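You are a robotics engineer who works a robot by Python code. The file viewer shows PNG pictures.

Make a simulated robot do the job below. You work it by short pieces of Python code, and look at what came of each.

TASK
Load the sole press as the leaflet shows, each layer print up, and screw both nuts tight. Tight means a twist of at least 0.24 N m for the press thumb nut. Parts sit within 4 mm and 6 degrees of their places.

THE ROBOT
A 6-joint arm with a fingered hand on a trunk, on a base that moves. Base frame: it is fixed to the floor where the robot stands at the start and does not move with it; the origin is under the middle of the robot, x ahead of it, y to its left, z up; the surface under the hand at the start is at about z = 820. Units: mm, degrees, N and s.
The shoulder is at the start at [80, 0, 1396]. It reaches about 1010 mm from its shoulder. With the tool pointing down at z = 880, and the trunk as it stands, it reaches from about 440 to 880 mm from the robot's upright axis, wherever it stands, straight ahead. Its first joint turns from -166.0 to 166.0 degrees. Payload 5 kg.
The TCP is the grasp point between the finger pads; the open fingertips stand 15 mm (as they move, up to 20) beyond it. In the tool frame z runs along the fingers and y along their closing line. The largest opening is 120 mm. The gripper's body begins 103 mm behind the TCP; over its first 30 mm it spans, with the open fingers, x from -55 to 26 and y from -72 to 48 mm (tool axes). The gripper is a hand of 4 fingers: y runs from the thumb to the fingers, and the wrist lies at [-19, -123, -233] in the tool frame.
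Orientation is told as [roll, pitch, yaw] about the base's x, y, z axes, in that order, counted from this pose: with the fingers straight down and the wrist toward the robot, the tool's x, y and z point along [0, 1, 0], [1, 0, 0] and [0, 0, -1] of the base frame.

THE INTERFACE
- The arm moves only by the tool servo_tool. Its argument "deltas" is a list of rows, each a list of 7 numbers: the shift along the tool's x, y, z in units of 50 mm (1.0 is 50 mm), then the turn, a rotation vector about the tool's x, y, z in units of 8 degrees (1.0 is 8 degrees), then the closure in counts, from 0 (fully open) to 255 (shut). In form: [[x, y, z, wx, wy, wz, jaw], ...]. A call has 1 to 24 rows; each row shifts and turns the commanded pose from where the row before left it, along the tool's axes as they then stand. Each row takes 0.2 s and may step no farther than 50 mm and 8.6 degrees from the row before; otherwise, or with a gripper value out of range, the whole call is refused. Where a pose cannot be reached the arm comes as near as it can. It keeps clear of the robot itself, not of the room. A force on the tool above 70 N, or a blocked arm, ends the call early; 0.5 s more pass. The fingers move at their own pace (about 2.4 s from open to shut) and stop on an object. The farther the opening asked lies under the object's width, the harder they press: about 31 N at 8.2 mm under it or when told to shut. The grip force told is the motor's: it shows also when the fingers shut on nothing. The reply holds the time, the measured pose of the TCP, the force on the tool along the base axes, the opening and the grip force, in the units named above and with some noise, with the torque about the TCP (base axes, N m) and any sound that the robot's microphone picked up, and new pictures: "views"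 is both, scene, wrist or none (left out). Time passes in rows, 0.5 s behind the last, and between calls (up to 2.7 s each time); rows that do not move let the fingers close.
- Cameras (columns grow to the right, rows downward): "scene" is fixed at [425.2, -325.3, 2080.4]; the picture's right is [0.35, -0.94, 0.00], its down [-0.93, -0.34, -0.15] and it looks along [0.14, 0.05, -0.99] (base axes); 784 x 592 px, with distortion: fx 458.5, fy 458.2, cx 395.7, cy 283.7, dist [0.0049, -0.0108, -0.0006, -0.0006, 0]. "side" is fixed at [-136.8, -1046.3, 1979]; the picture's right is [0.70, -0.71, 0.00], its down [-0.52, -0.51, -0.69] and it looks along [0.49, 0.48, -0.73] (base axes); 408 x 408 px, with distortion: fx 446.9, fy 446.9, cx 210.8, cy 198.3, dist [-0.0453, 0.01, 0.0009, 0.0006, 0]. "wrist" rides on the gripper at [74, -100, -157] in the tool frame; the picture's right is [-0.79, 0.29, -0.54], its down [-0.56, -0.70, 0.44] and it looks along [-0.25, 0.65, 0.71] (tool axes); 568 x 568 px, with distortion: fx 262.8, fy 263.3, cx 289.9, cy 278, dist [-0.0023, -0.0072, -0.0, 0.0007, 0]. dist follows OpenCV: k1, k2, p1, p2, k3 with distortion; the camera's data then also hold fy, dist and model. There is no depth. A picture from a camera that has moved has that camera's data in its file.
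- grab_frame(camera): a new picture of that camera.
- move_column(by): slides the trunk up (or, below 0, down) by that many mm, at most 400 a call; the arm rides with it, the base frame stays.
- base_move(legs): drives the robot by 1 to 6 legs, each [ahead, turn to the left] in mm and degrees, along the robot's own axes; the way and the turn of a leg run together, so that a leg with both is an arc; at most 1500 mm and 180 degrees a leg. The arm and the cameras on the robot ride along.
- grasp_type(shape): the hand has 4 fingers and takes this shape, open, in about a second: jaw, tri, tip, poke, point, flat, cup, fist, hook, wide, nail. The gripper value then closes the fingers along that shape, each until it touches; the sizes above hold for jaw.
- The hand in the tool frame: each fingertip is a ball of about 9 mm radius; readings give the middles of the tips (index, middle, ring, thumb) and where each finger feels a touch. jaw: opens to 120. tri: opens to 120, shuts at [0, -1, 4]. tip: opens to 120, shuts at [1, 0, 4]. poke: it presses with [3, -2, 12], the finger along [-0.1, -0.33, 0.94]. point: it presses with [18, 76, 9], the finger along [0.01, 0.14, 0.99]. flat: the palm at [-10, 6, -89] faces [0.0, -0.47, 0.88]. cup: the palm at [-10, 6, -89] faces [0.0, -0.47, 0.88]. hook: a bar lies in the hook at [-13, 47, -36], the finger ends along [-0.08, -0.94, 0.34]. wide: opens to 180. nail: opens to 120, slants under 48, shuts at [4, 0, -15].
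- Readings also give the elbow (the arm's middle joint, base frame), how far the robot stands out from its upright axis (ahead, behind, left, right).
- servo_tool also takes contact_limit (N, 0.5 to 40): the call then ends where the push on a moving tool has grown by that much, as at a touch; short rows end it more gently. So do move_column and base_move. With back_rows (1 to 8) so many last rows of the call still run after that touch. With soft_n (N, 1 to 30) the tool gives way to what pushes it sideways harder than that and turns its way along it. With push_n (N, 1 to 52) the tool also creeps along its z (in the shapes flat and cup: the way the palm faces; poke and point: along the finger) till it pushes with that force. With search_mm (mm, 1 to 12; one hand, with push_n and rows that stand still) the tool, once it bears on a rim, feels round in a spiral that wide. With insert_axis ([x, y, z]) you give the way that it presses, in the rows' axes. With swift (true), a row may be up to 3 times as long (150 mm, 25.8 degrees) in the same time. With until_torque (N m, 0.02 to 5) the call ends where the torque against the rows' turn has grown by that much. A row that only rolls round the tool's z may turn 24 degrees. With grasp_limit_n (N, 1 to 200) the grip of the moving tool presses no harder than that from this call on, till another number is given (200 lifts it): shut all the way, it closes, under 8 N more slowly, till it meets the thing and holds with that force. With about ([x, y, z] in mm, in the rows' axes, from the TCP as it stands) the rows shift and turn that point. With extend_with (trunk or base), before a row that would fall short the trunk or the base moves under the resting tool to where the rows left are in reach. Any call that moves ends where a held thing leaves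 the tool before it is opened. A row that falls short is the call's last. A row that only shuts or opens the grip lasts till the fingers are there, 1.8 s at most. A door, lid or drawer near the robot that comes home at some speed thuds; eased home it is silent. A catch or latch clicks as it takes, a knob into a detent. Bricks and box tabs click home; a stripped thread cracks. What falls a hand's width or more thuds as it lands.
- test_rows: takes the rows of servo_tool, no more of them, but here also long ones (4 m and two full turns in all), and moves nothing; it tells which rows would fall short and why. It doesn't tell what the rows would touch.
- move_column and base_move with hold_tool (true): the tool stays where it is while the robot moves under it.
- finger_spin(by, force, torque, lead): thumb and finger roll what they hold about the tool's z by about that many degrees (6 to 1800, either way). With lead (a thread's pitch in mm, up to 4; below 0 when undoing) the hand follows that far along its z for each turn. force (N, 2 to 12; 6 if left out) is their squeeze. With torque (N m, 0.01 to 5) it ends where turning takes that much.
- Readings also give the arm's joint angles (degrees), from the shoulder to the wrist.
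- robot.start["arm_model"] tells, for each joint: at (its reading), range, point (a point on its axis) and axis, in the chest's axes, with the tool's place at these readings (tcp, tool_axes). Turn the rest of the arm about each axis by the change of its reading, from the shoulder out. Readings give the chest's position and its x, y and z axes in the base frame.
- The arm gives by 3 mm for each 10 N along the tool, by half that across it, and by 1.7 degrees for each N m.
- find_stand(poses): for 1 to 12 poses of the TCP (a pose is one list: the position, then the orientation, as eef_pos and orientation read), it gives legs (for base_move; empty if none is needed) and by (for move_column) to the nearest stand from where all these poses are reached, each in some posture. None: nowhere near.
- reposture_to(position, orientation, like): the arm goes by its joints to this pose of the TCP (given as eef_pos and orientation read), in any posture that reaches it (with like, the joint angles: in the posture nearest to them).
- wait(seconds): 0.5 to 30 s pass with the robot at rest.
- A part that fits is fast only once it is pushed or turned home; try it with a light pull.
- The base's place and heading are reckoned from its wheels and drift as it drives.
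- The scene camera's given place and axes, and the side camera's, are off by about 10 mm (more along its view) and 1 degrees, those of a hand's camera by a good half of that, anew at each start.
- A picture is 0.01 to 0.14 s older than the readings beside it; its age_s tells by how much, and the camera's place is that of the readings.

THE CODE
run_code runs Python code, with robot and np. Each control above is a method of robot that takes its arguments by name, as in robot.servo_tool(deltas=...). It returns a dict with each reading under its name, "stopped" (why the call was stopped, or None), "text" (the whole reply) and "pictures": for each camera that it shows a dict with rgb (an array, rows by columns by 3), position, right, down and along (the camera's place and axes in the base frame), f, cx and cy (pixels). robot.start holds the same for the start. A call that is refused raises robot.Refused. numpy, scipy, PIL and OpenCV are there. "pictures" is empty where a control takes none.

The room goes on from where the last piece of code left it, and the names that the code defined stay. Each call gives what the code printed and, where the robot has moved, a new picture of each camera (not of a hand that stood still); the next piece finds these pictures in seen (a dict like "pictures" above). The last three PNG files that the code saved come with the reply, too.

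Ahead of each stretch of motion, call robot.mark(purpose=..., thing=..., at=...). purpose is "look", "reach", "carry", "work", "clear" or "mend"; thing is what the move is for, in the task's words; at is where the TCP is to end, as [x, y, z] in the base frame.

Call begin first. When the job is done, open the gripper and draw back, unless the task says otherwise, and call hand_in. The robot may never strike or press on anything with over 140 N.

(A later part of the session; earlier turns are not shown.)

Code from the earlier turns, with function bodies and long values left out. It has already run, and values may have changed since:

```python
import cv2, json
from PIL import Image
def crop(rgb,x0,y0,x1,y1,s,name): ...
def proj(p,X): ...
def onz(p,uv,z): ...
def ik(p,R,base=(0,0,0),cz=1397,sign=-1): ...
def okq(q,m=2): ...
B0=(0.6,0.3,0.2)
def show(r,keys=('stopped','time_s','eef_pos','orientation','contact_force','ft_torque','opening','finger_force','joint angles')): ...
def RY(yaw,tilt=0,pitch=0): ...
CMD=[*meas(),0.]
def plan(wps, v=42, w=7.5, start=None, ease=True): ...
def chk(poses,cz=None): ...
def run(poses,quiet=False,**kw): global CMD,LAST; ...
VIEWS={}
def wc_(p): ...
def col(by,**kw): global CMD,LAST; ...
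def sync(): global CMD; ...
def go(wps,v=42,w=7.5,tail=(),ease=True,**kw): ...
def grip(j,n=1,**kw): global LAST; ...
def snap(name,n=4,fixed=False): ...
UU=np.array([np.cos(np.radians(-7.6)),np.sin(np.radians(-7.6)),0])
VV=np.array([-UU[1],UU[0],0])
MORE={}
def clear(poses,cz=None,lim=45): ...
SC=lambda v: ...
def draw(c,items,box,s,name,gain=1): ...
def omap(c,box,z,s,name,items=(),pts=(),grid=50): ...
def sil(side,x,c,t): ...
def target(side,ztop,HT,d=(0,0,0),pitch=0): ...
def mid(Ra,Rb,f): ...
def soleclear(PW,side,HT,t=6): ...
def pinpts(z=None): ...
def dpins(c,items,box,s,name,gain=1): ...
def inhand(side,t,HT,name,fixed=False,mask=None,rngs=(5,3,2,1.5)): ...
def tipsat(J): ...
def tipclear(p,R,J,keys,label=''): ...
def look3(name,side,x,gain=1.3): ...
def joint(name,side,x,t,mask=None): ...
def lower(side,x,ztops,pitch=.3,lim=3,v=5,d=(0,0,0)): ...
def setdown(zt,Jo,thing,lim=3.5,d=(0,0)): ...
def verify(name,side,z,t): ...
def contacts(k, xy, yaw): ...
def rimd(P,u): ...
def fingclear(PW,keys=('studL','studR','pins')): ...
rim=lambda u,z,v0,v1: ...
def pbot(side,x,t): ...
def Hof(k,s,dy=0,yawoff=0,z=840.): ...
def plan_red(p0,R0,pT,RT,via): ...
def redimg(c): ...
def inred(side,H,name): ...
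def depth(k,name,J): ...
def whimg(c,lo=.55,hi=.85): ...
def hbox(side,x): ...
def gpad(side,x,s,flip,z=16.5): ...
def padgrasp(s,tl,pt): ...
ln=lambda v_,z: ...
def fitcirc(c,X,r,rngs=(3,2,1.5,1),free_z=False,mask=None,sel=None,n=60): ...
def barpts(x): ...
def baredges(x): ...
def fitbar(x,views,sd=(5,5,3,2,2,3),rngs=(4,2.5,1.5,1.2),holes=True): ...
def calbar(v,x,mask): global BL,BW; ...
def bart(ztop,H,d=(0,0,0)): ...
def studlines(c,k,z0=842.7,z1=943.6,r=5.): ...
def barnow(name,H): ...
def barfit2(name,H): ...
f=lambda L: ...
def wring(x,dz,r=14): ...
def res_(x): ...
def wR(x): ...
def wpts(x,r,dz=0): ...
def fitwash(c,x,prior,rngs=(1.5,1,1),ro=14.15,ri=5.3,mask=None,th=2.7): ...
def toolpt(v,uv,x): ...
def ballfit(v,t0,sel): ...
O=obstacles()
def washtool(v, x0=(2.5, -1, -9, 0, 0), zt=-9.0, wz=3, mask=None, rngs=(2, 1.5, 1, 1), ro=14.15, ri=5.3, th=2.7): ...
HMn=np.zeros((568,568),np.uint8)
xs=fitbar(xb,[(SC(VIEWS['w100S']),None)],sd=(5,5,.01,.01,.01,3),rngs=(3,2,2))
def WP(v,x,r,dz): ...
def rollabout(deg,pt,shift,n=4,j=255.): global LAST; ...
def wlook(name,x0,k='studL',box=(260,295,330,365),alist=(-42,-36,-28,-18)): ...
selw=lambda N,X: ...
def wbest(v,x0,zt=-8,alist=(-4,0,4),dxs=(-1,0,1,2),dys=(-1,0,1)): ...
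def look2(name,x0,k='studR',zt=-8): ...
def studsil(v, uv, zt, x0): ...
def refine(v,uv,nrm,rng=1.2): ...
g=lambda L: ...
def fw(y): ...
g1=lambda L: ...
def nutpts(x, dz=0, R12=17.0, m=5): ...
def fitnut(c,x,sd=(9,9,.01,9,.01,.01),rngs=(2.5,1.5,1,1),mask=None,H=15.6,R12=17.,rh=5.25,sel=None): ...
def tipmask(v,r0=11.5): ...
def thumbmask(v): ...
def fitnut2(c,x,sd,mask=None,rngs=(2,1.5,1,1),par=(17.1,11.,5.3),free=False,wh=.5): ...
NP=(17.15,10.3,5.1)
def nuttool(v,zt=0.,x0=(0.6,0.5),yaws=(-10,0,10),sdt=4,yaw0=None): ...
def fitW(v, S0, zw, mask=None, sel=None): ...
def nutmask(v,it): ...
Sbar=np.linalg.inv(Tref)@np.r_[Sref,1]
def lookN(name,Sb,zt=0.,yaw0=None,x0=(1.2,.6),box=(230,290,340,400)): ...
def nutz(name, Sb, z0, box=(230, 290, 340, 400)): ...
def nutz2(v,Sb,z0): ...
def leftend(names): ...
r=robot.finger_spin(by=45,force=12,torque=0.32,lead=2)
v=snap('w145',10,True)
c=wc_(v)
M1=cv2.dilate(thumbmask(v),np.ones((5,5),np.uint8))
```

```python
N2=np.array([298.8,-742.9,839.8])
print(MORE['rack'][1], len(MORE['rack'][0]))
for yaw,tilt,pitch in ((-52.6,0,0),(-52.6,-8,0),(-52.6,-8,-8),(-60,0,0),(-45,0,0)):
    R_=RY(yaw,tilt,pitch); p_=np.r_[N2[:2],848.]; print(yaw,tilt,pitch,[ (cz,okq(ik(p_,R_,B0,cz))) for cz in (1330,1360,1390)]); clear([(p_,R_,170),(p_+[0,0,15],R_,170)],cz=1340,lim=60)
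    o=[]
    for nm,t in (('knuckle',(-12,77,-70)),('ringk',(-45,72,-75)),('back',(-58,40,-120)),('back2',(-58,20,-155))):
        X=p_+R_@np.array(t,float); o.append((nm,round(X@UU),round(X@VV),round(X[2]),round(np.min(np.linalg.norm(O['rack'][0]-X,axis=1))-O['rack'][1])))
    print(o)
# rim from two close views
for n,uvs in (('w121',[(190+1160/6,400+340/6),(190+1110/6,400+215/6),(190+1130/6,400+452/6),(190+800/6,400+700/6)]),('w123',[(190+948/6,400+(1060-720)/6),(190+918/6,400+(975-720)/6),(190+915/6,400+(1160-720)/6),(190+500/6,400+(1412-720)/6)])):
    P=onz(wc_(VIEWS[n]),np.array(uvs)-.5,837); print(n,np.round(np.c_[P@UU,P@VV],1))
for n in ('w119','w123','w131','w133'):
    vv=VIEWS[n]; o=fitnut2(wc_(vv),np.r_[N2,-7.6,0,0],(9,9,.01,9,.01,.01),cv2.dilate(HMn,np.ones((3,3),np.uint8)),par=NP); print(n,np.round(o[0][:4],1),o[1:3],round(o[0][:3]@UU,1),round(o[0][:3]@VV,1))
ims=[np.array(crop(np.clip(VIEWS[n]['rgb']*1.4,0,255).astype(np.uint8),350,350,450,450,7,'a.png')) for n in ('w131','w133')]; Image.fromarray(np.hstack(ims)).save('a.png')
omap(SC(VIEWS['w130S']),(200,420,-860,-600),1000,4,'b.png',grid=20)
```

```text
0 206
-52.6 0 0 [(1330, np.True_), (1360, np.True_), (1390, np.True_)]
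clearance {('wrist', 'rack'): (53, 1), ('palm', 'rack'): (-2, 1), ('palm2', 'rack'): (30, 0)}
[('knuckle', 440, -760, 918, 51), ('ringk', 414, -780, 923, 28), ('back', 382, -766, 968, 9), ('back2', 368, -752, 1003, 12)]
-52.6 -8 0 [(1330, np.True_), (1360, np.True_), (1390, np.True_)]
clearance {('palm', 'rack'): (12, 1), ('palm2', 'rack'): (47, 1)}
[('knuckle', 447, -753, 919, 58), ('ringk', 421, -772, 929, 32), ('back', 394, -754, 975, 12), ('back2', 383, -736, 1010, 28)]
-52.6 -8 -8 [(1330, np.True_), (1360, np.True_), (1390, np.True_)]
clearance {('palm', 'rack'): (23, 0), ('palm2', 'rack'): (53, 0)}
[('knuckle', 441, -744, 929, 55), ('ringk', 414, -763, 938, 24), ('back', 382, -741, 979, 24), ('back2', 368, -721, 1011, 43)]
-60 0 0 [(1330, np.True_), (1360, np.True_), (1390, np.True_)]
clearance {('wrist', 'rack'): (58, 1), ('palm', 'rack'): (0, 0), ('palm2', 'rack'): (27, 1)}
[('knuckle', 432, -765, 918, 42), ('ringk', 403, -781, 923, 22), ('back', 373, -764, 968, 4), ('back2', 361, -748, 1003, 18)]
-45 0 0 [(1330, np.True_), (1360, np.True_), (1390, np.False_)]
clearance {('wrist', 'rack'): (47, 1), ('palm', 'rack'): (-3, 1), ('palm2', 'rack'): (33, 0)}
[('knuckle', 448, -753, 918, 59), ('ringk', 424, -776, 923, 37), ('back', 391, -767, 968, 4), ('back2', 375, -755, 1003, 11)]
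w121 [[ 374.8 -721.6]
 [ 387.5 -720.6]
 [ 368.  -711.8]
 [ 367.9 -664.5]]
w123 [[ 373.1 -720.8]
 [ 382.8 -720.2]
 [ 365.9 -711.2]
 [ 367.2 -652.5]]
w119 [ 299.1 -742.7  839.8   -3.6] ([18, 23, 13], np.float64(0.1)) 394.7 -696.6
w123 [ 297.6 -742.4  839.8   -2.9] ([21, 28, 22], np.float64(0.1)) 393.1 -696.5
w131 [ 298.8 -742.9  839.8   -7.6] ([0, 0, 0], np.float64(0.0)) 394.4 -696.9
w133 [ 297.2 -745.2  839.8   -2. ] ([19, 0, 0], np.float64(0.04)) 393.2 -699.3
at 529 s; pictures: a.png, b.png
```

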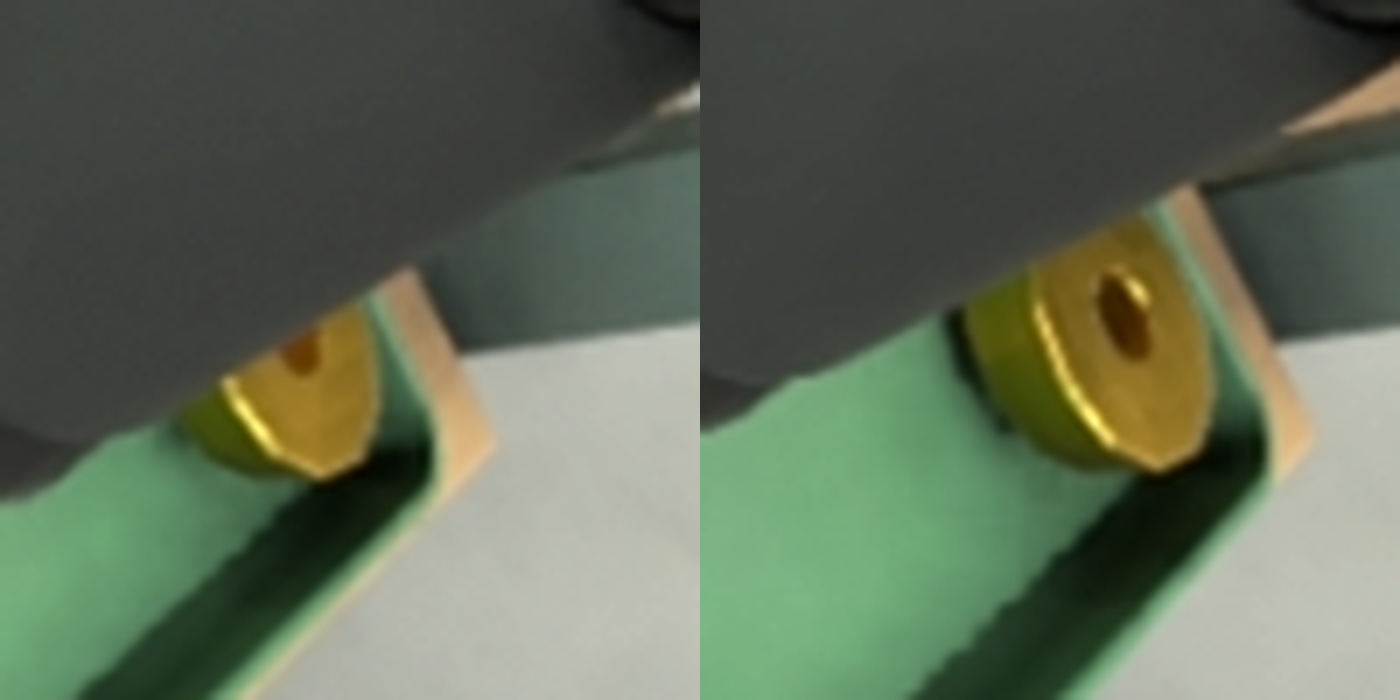

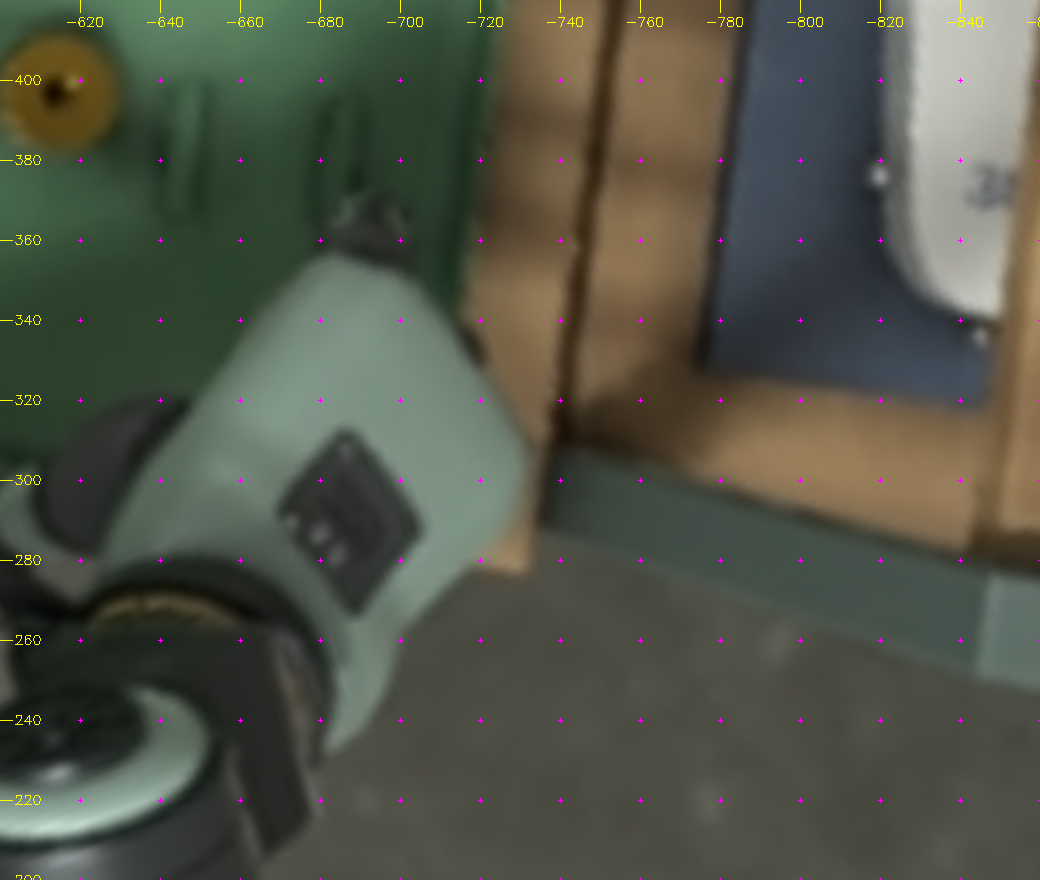

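```python
sync(); p0,R0=CMD[0],CMD[1]
N2=np.array([298.6,-742.6,839.8]); Rc=RY(-48.3,-7,-0.5); NC=np.array([3.,-.6,-4.8])
pc=np.r_[N2[:2],852.]-Rc@NC; pw=pc+UU*45+VV*75+[0,0,82]
PW=plan([(p0+[0,0,3],R0,150),(p0+[0,0,34],R0,130),(p0+[-18,-50,48],mid(R0,Rc,.18),110),(pw,Rc,60)],v=42); chk(PW); clear(PW); print(pc,pw)
robot.mark(purpose='clear',thing='press thumb nut',at=[float(t) for t in p0+[0,0,34]])
grip(160,1)
robot.mark(purpose='reach',thing='press thumb nut',at=[float(pc[0]),float(pc[1]),831.])
run(PW)
r=robot.grasp_type(shape='nail'); LAST=r; CMD[2]=0; show(r)
v=snap('w146',6,True); c=wc_(v)
o=fitnut2(c,np.r_[N2,-3.3,0,0],(9,9,.01,9,.01,.01),HMn,par=NP); print(o[:3])
s=SC(VIEWS['w146S']); print(fitcirc(s,N2,16.8))
```

```text
11 rows; q min [  56.   24.    0.   71.    9. -107.  -55.] max [ 72.  37.   0. 102.  37. -71. -26.]
clearance {}
[ 296.37 -745.45  847.61] [ 350.89 -677.06  929.61]
stopped=None | time_s=529.5 | eef_pos=[478.9, -369.9, 944.2] | orientation=[0.1, -0.5, 15.0] | contact_force=[0.2, -0.4, -1.8] | ft_torque=[0.01, -0.01, 0.01] | opening=42.6 | finger_force=0.0 | joint angles=[56.0, 22.9, 0.0, 97.5, 36.2, -103.4, -56.9] | cz 1396.1
  tips [[-0.1, 31.4, 5.0], [-12.0, -3.2, -55.7], [-33.4, -9.2, -65.6], [-0.5, -32.4, 4.5]] {}
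stopped=None | time_s=532.2 | eef_pos=[350.2, -676.8, 929.4] | orientation=[-6.8, -0.7, -48.4] | contact_force=[-0.4, 0.1, -0.4] | ft_torque=[0.02, -0.03, 0.03] | opening=94.8 | finger_force=0.1 | joint angles=[71.5, 36.6, 0.0, 71.5, 9.2, -71.1, -25.4] | cz 1396.1
  err [0.68 0.19 1.48] [-0.08 -0.22 -0.16]
stopped=None | time_s=533.1 | eef_pos=[350.3, -676.8, 929.2] | orientation=[-6.8, -0.7, -48.4] | contact_force=[0.5, 1.0, 1.1] | ft_torque=[0.0, 0.04, 0.03] | opening=110.3 | finger_force=0.0 | joint angles=[71.5, 36.6, 0.0, 71.5, 9.2, -71.1, -25.4] | cz 1396.1
(array([ 298.6 , -742.6 ,  839.8 ,   -3.3 ,    0.  ,    0.  ,   17.15,   10.3 ,    5.1 ]), [0, 0, 0], np.float64(0.0))
(array([ 299.4 , -739.97,  839.8 ]), np.float64(14.88), 40, np.float64(0.34))
at 537 s; pictures: scene, wrist, side
```

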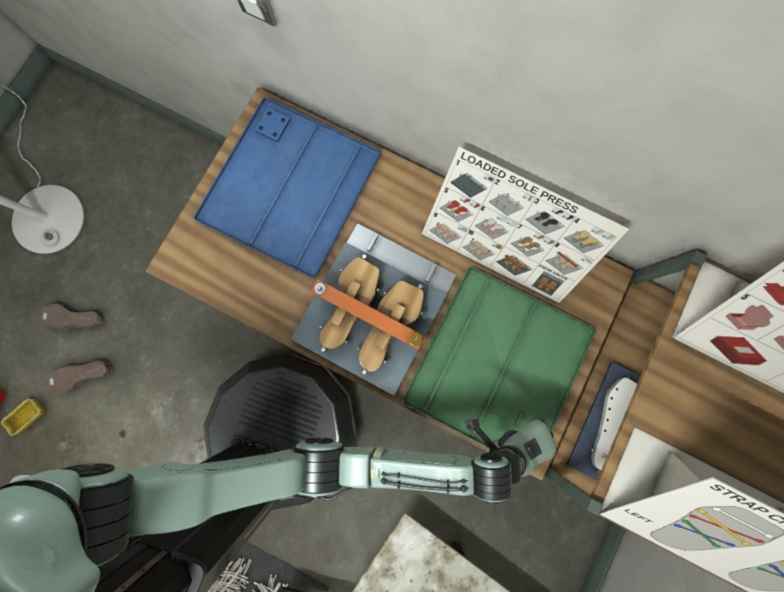

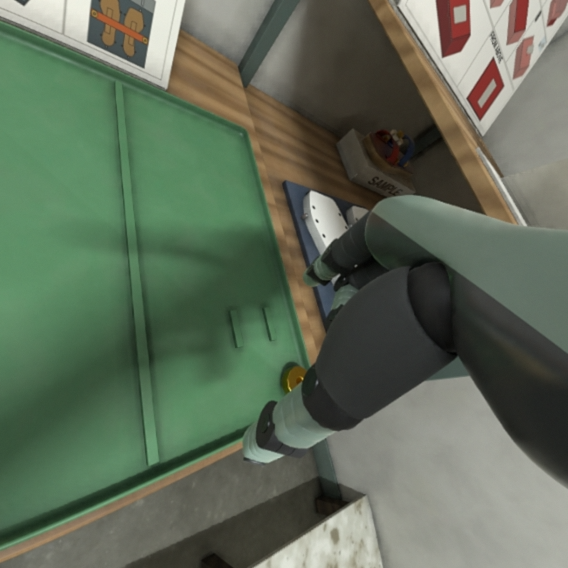

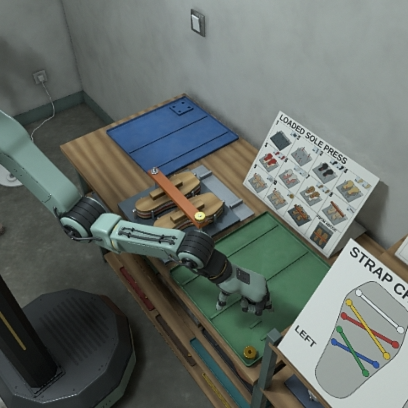

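```python
sync(); p0,R0=CMD[0],CMD[1]; Rc=RY(-48.3,-9,-0.5); pc=np.r_[N2[:2],835.5]-Rc@NC
PW=plan([(np.r_[pc[:2],900],Rc,180)],v=13); chk(PW); clear(PW+[(pc+[0,0,dz],Rc,180) for dz in (0,20,40)],lim=30)
for nm,t in (('ringk',(-45,72,-75)),('back',(-56,38,-125)),('back2',(-58,20,-155))):
    print(nm,[round(np.min(np.linalg.norm(O['rack'][0]-(pc+[0,0,dz]+Rc@np.array(t,float)),axis=1))) for dz in (0,20,40,60,70)],round((pc+Rc@np.array(t,float))@VV))
run(PW,contact_limit=None) if False else run(PW)
col(-50,contact_limit=6)
v=snap('w147',6); c=wc_(v); print(v['eef'],LAST['fingertips'])
def thumbmaskN(v):
    c=wc_(v); M=np.zeros((568,568),np.uint8); cv2.fillPoly(M,[np.array([(568,225),(410,190),(375,200),(352,275),(335,325),(324,372),(316,395),(320,425),(350,447),(455,365),(500,440),(568,490)])],1)
    t=np.array(v['tips'][3])
    for f in np.linspace(0,1,12):
        X=v['eef']+v['R']@(t+f*np.array([0,-28,-14])); uv=proj(c,X); rad=(11.3+f*2)*c['f']/((X-c['position'])@c['along']); cv2.circle(M,(int(round(uv[0])),int(round(uv[1]))),int(rad+.5),1,-1)
    t=np.array(v['tips'][0])
    for f in np.linspace(0,1,6):
        X=v['eef']+v['R']@(t+f*np.array([0,19,-10])); uv=proj(c,X); rad=10.5*c['f']/((X-c['position'])@c['along']); cv2.circle(M,(int(round(uv[0])),int(round(uv[1]))),int(rad+.5),1,-1)
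    return M
o=fitnut2(c,np.r_[N2,-3.3,0,0],(9,9,.01,9,.01,.01),thumbmaskN(v),par=NP,rngs=(3,2,1.5,1)); print(o[:3]); xn=o[0]
for dz in (17,19): print('after',dz,v['R'].T@(xn[:3]+[0,0,dz]-v['eef']))
draw(c,o[3],(220,270,380,430),6,'a.png',1.4)
```

```text
9 rows; q min [ 72.  37.   0.  51.   9. -70. -35.] max [ 77.  45.   0.  70.  13. -59. -26.]
clearance {('palm', 'rack'): (8, 8)}
ringk [36, 36, 36, 36, 36] -771
back [15, 15, 15, 15, 11] -751
back2 [28, 28, 24, 24, 24] -737
stopped=None | time_s=541.5 | eef_pos=[295.2, -746.1, 898.4] | orientation=[-8.8, -0.4, -48.3] | contact_force=[0.2, -0.4, 0.5] | ft_torque=[0.0, 0.0, -0.01] | opening=35.6 | finger_force=0.1 | joint angles=[77.2, 45.2, 0.0, 50.1, 12.5, -59.0, -34.8] | cz 1396.1
  err [-0.71 -0.62 -2.34] [0.27 0.04 0.05]
stopped=None | time_s=545.3 | eef_pos=[296.3, -746.0, 847.5] | orientation=[-8.8, -0.4, -48.3] | contact_force=[0.1, 0.3, 0.2] | ft_torque=[0.07, -0.04, 0.0] | opening=35.0 | finger_force=0.0 | joint angles=[77.2, 45.1, 0.0, 50.2, 12.5, -59.0, -34.8] | cz 1346.6
  err [-0.38 -0.01 -1.85]
[ 295.87 -745.56  848.15] [[2.7, 27.2, -14.9], [-10.5, -3.9, -55.6], [-33.3, -8.9, -65.5], [3.1, -28.3, -16.7]]
(array([ 299.3 , -743.  ,  839.8 ,   -2.57,   -0.  ,    0.  ,   17.15,   10.3 ,    5.1 ]), [33, 27, 18], np.float64(0.23))
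after 17 [ 2.89  0.43 -9.2 ]
after 19 [  2.58   0.44 -11.17]
at 545 s; pictures: scene, wrist, side, a.png
```

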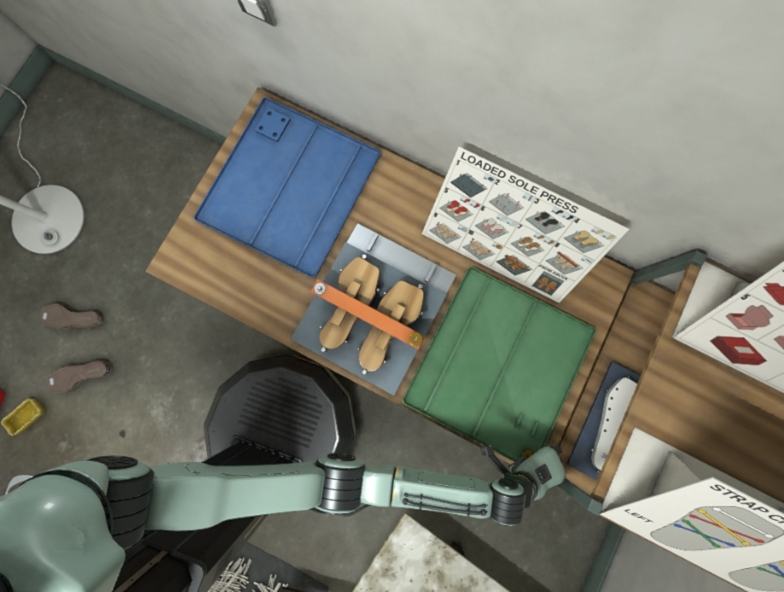

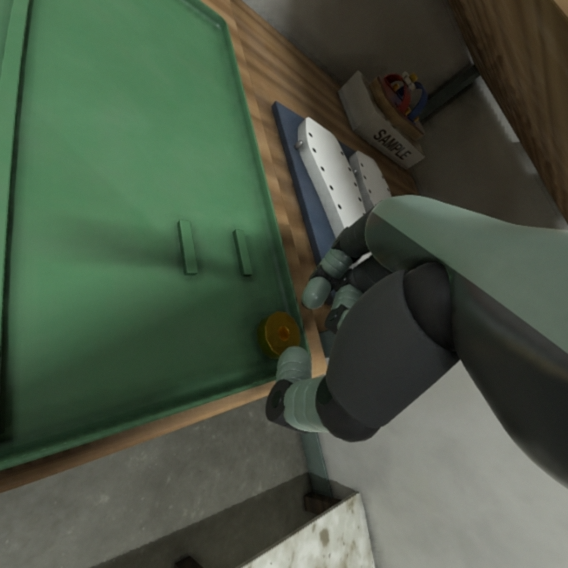

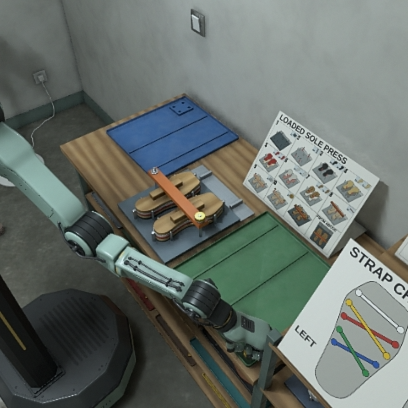

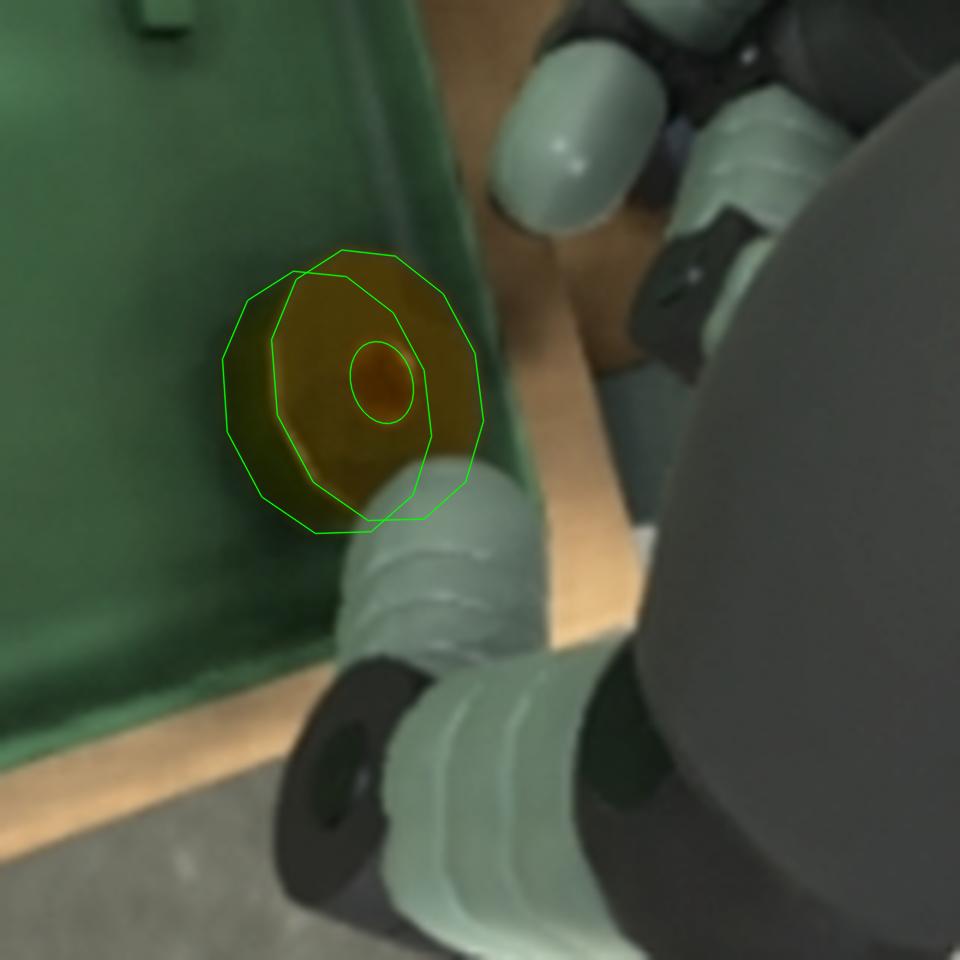

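```python
col(-17.5,contact_limit=2); print(LAST['text'].split('joint angles')[0].split('fingertips')[1])
v=snap('w148',4); c=wc_(v); o=fitnut2(c,xn[:6],(9,9,.01,9,.01,.01),thumbmaskN(v),par=NP); t=v['R'].T@(o[0][:3]-v['eef']); print(v['eef'],o[1:3],t)
if t[2]<-7.3:
    r=grip(255,3,grasp_limit_n=9); print(r.get('mean force'))
    v=snap('w149',6); c=wc_(v); o=fitnut2(c,o[0][:6],(9,9,.01,9,3,3),thumbmaskN(v),par=NP); print(v['eef'],o[:3],v['R'].T@(o[0][:3]-v['eef']))
draw(c,o[3],(240,275,350,385),8,'a.png',1.6)
```

```text
stopped=None | time_s=546.9 | eef_pos=[296.6, -746.7, 830.0] | orientation=[-8.8, -0.4, -48.3] | contact_force=[0.4, 0.3, -0.1] | ft_torque=[0.0, -0.04, 0.03] | opening=35.0 | finger_force=0.0 | joint angles=[77.2, 45.3, 0.0, 50.1, 12.5, -59.0, -34.7] | cz 1330.2
  err [ 0.75 -0.06 -0.79]
: [[2.7, 27.2, -14.9], [-10.5, -3.9, -55.6], [-33.3, -8.9, -65.5], [3.1, -28.3, -16.7]]

[ 297.   -745.61  831.71] ([41, 18, 15], np.float64(0.31)) [ 2.23  0.13 -8.53]
stopped=None | time_s=548.8 | eef_pos=[296.1, -746.2, 830.5] | orientation=[-8.8, -0.3, -48.4] | contact_force=[0.0, 1.8, 3.5] | ft_torque=[-0.01, -0.03, 0.0] | opening=24.0 | finger_force=8.8 | joint angles=[77.2, 45.2, 0.0, 50.3, 12.5, -59.1, -34.7] | cz 1330.4
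  tips [[3.6, 21.4, -14.4], [-11.4, -4.0, -67.0], [-32.2, -6.2, -76.7], [2.7, -24.1, -15.9]] {'touch': [[0.9, 15.0, -8.3], None, None, [0.0, -16.9, -6.4]]}
[-0.12, 0.33, 0.94]
[ 295.85 -745.56  832.85] (array([ 298.56, -743.58,  839.8 ,   -1.24,   -2.49,   -2.58,   17.15,   10.3 ,    5.1 ]), [26, 18, 21], np.float64(0.18)) [ 2.23  0.38 -7.39]
at 549 s; pictures: scene, wrist, side, a.png
```

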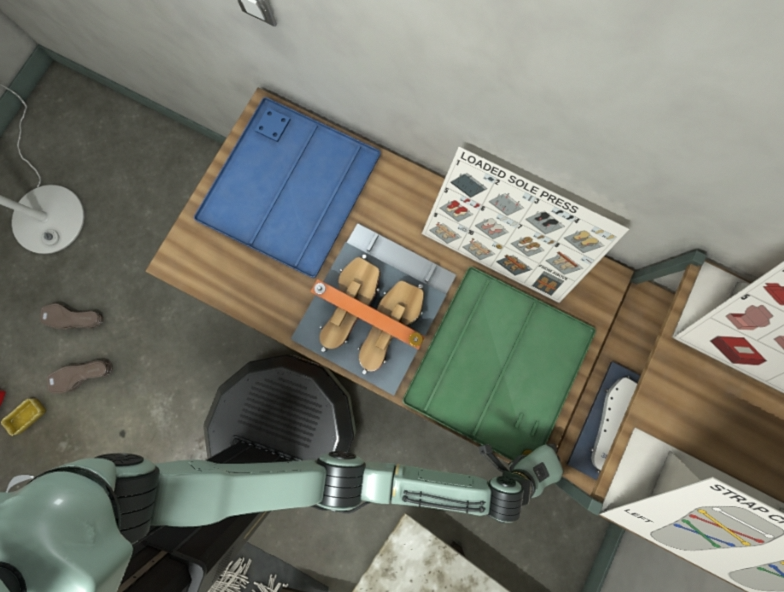

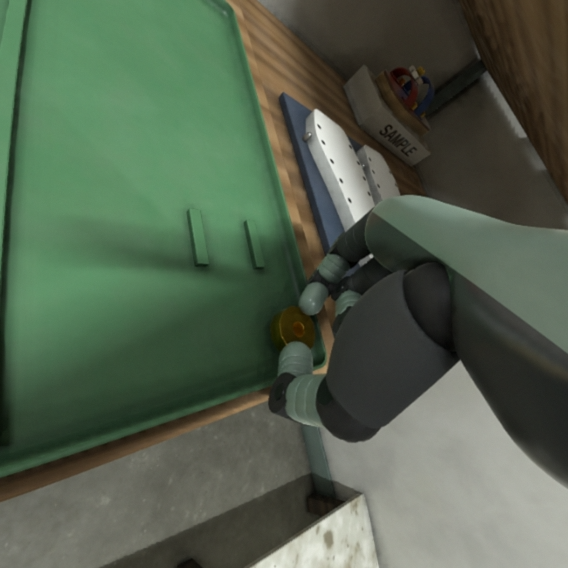

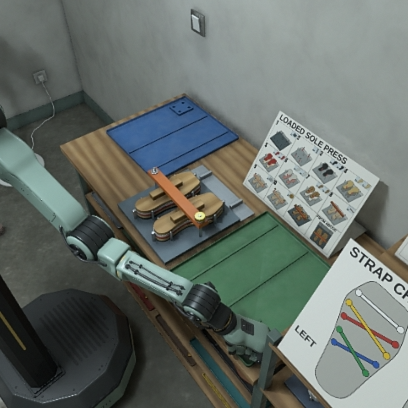

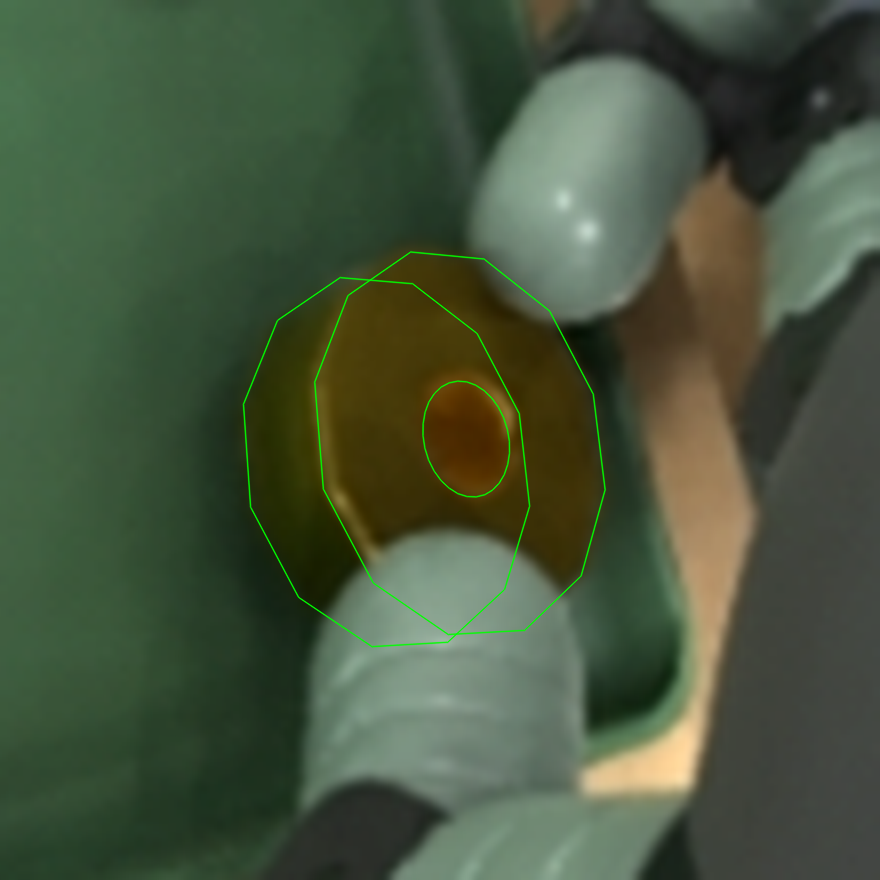

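```python
sync(); p,R=CMD[0],CMD[1]; d_=UU*21+VV*25
robot.mark(purpose='carry',thing='press thumb nut',at=[float(t) for t in p+d_])
run([(p+[0,0,2.5],R,255),(p+d_*.1+[0,0,5],R,255),(p+d_*.4+[0,0,5],R,255),(p+d_*.75+[0,0,4.5],R,255),(p+d_+[0,0,3.5],R,255)]); print(LAST['fingertips'],LAST.get('touch'))
v=snap('w150',6); c=wc_(v); X=v['eef']+v['R']@[2.2,.4,-7.4]; o=fitnut2(c,np.r_[X,-2,0,0],(9,9,.01,9,5,5),thumbmaskN(v),par=NP); print(v['eef'],o[:3],v['R'].T@(o[0][:3]-v['eef']))
draw(c,o[3],(240,275,350,385),8,'a.png',1.6)
```

```text
stopped=None | time_s=550.2 | eef_pos=[319.7, -724.6, 835.0] | orientation=[-8.9, -0.4, -48.4] | contact_force=[-0.2, -1.3, 2.0] | ft_torque=[-0.02, -0.02, 0.0] | opening=23.4 | finger_force=9.4 | joint angles=[74.7, 42.0, 0.0, 56.8, 10.4, -61.9, -31.2] | cz 1330.4
  err [-0.65 -2.14 -0.47] [-0.13  0.04  0.03]
[[3.6, 21.4, -14.4], [-11.0, -3.8, -68.4], [-33.6, -6.7, -78.4], [2.9, -22.5, -16.4]] [[-0.3, 15.0, -7.4], None, None, [-0.9, -15.9, -6.6]]
[ 319.32 -725.69  835.87] (array([ 322.98, -722.61,  842.84,    0.09,   -7.82,   12.21,   17.15,   10.3 ,    5.1 ]), [35, 14, 29], np.float64(0.11)) [ 3.63  0.21 -7.63]
at 550 s; pictures: scene, wrist, side, a.png
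```

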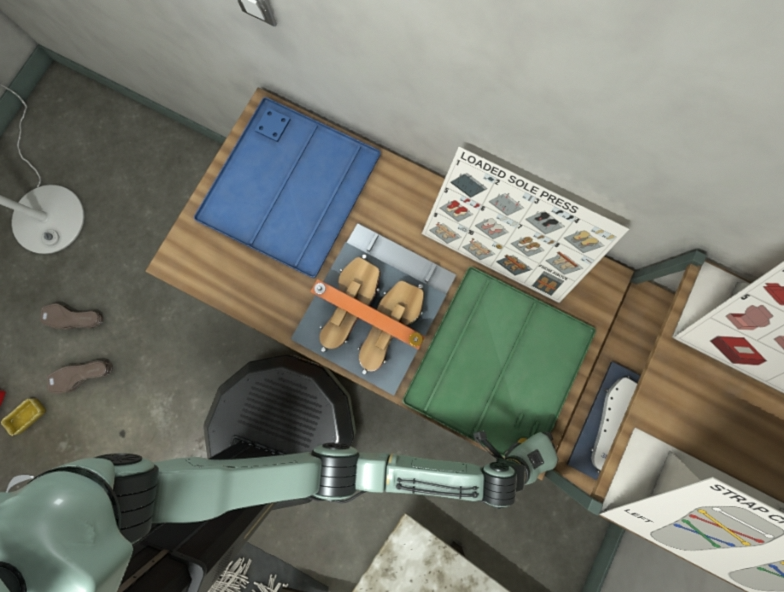

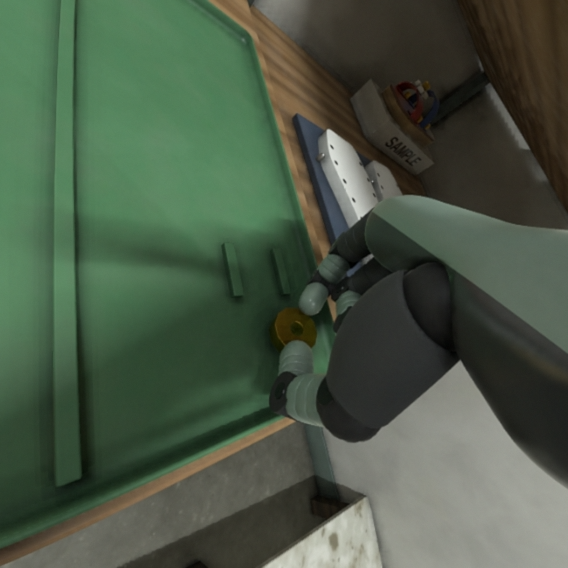

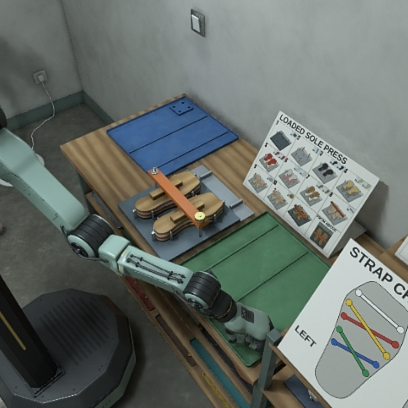

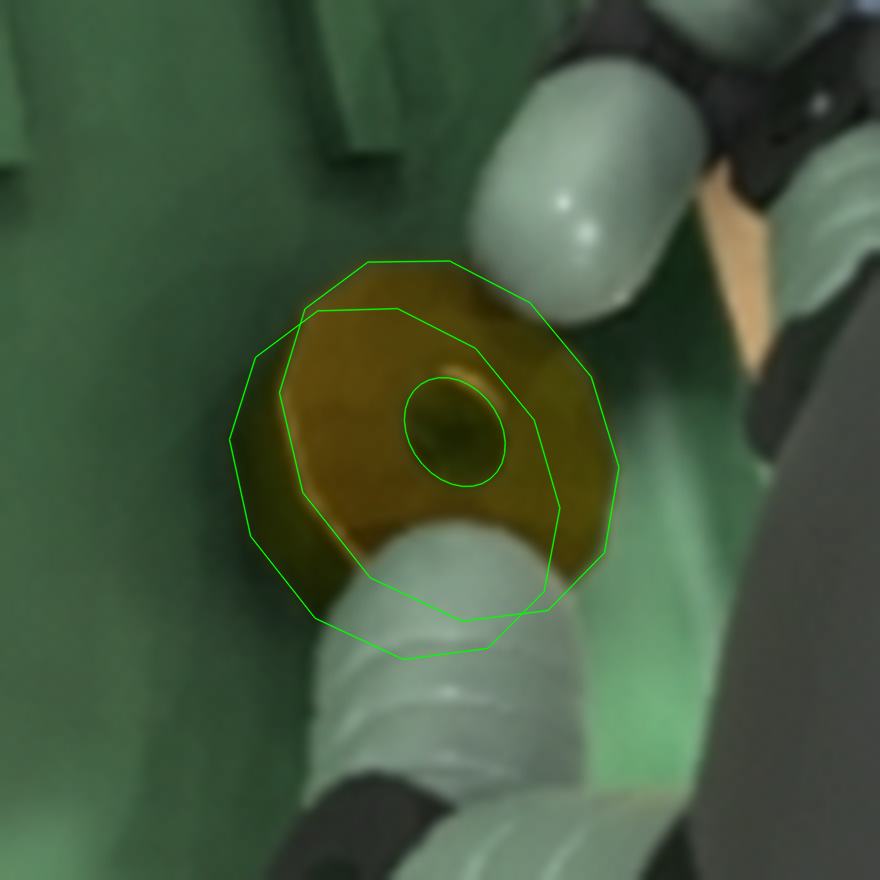

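```python
r=grip(163,1)
v=snap('w151',6); c=wc_(v); best=None
for yw in (-10,0,10):
    o=fitnut2(c,np.r_[320.2,-724.8,839.8,yw,0,0],(9,9,.01,9,.01,.01),thumbmaskN(v),par=NP,rngs=(3,2,1.5,1)); print(np.round(o[0][:4],2),o[1:3])
    if best is None or o[2]<best[2]: best=o
xn=best[0]; print(v['eef'],v['R'].T@(xn[:3]-v['eef']),'u,v',xn[:3]@UU,xn[:3]@VV)
draw(c,best[3],(240,275,350,385),8,'a.png',1.6)
```

```text
stopped=None | time_s=551.5 | eef_pos=[320.4, -723.8, 833.2] | orientation=[-8.8, -0.3, -48.3] | contact_force=[0.3, -0.1, 0.3] | ft_torque=[-0.03, 0.02, 0.0] | opening=42.4 | finger_force=0.1 | joint angles=[74.7, 42.1, 0.0, 56.6, 10.5, -61.9, -31.2] | cz 1330.4
  tips [[3.2, 31.2, -14.0], [-10.5, -3.9, -57.8], [-33.5, -7.8, -67.3], [2.3, -31.7, -15.6]] {}
[ 319.65 -722.51  839.8    -0.21] ([42, 22, 30], np.float64(0.12))
[ 319.65 -722.5   839.8    -0.65] ([42, 22, 30], np.float64(0.12))
[ 319.67 -722.54  839.8    -1.71] ([42, 20, 30], np.float64(0.14))
[ 318.65 -723.73  833.73] [ 0.6  -0.22 -6.24] u,v 412.3963708155519 -673.8830670194303
at 552 s; pictures: scene, wrist, side, a.png
```

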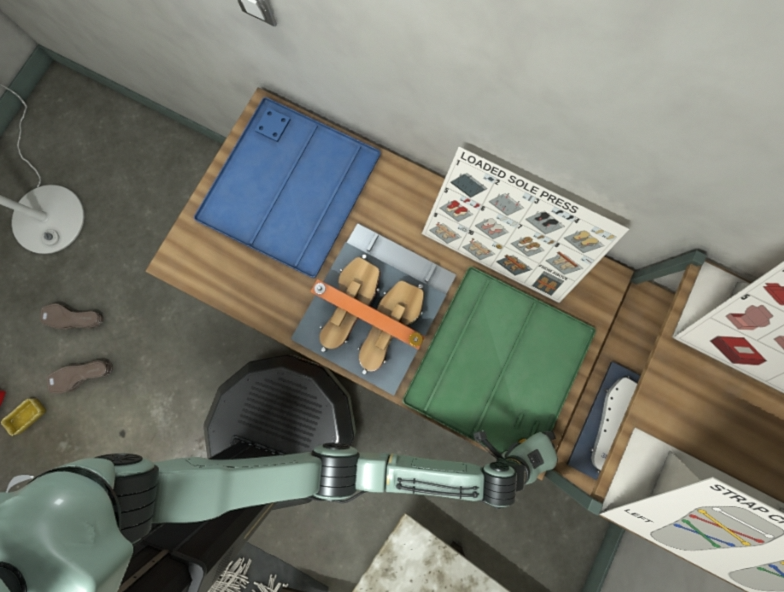

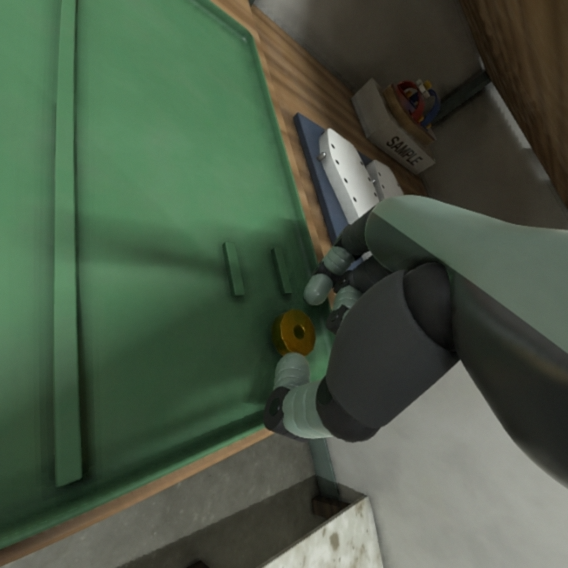

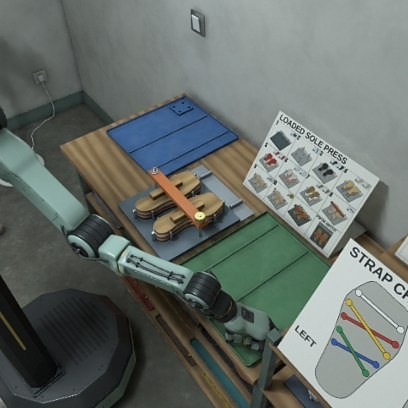

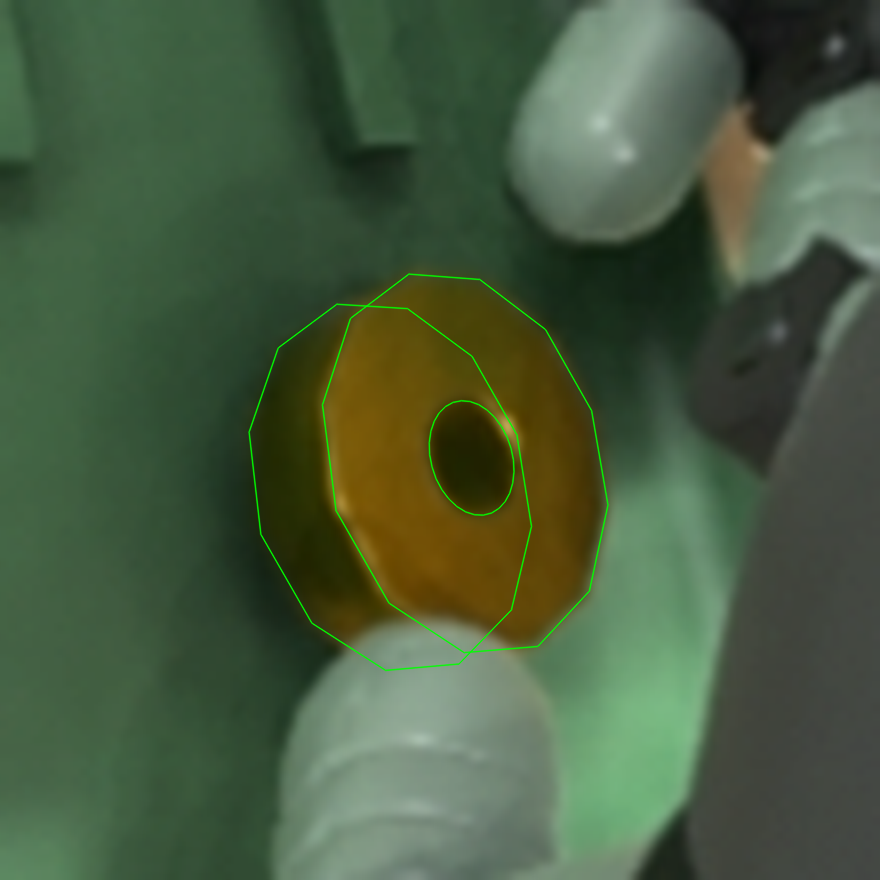

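```python
Rd=RY(-51,0,-1); pd=np.r_[xn[:2],839.8]-Rd@[2.8,-.3,0]; pd[2]=832.5
robot.mark(purpose='reach',thing='press thumb nut',at=[float(pd[0]),float(pd[1]),820.5])
clear([(pd,Rd,170),(pd-[0,0,12],Rd,170)],lim=40)
go([(pd,Rd,171)],w=4)
v=snap('w152',6); c=wc_(v); o=fitnut2(c,xn[:6],(9,9,.01,9,.01,.01),thumbmaskN(v),par=NP,rngs=(3,2,1.5,1)); t=v['R'].T@(o[0][:3]-v['eef']); print(v['eef'],o[1:3],t,LAST['fingertips'])
if abs(t[0]-2.8)<2 and abs(t[1]+.3)<2:
    col(820.6-v['eef'][2],contact_limit=2); print(LAST['text'].split('joint angles')[0].split('fingertips')[1])
    v=snap('w153',6); c=wc_(v); o=fitnut2(c,o[0][:6],(9,9,.01,9,.01,.01),thumbmaskN(v),par=NP); t=v['R'].T@(o[0][:3]-v['eef']); print(v['eef'],o[1:3],t)
draw(c,o[3],(240,275,350,385),8,'a.png',1.6)
```

```text
clearance {('palm', 'rack'): (22, 1)}
stopped=None | time_s=552.8 | eef_pos=[319.1, -725.7, 831.6] | orientation=[-0.1, -1.1, -51.0] | contact_force=[0.0, 0.5, 0.6] | ft_torque=[0.02, 0.01, 0.01] | opening=38.9 | finger_force=0.1 | joint angles=[77.3, 44.3, 0.0, 52.0, 17.8, -62.3, -29.7] | cz 1330.4
  err [ 0.13 -0.2   0.  ] [-0.13 -0.02 -0.11]
[ 317.79 -724.7   832.5 ] ([42, 15, 30], np.float64(0.1)) [ 2.4  -0.16 -7.31] [[2.6, 29.6, -15.3], [-10.9, -3.9, -55.0], [-32.8, -7.6, -65.4], [2.7, -29.8, -16.7]]
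stopped=the force on the tool changed by as much as was asked; the commanded pose is now the measured one | time_s=554.1 | eef_pos=[318.7, -725.3, 823.8] | orientation=[0.0, -0.9, -51.1] | contact_force=[-0.5, -0.8, 1.0] | ft_torque=[0.03, 0.04, 0.02] | opening=40.0 | finger_force=0.1 | joint angles=[77.3, 44.5, 0.0, 51.6, 17.8, -62.2, -29.7] | cz 1322.1
  err [ 1.26 -1.22  4.13]
: [[2.6, 29.6, -15.3], [-10.9, -3.9, -55.0], [-32.8, -7.6, -65.4], [3.1, -29.4, -17.2]]
touch: [-, -, -, [-2.6, -56.7, -11.9]]

[ 318.92 -725.72  824.73] ([40, 15, 30], np.float64(0.11)) [  2.57  -0.11 -15.08]
at 554 s; pictures: scene, wrist, side, a.png
```

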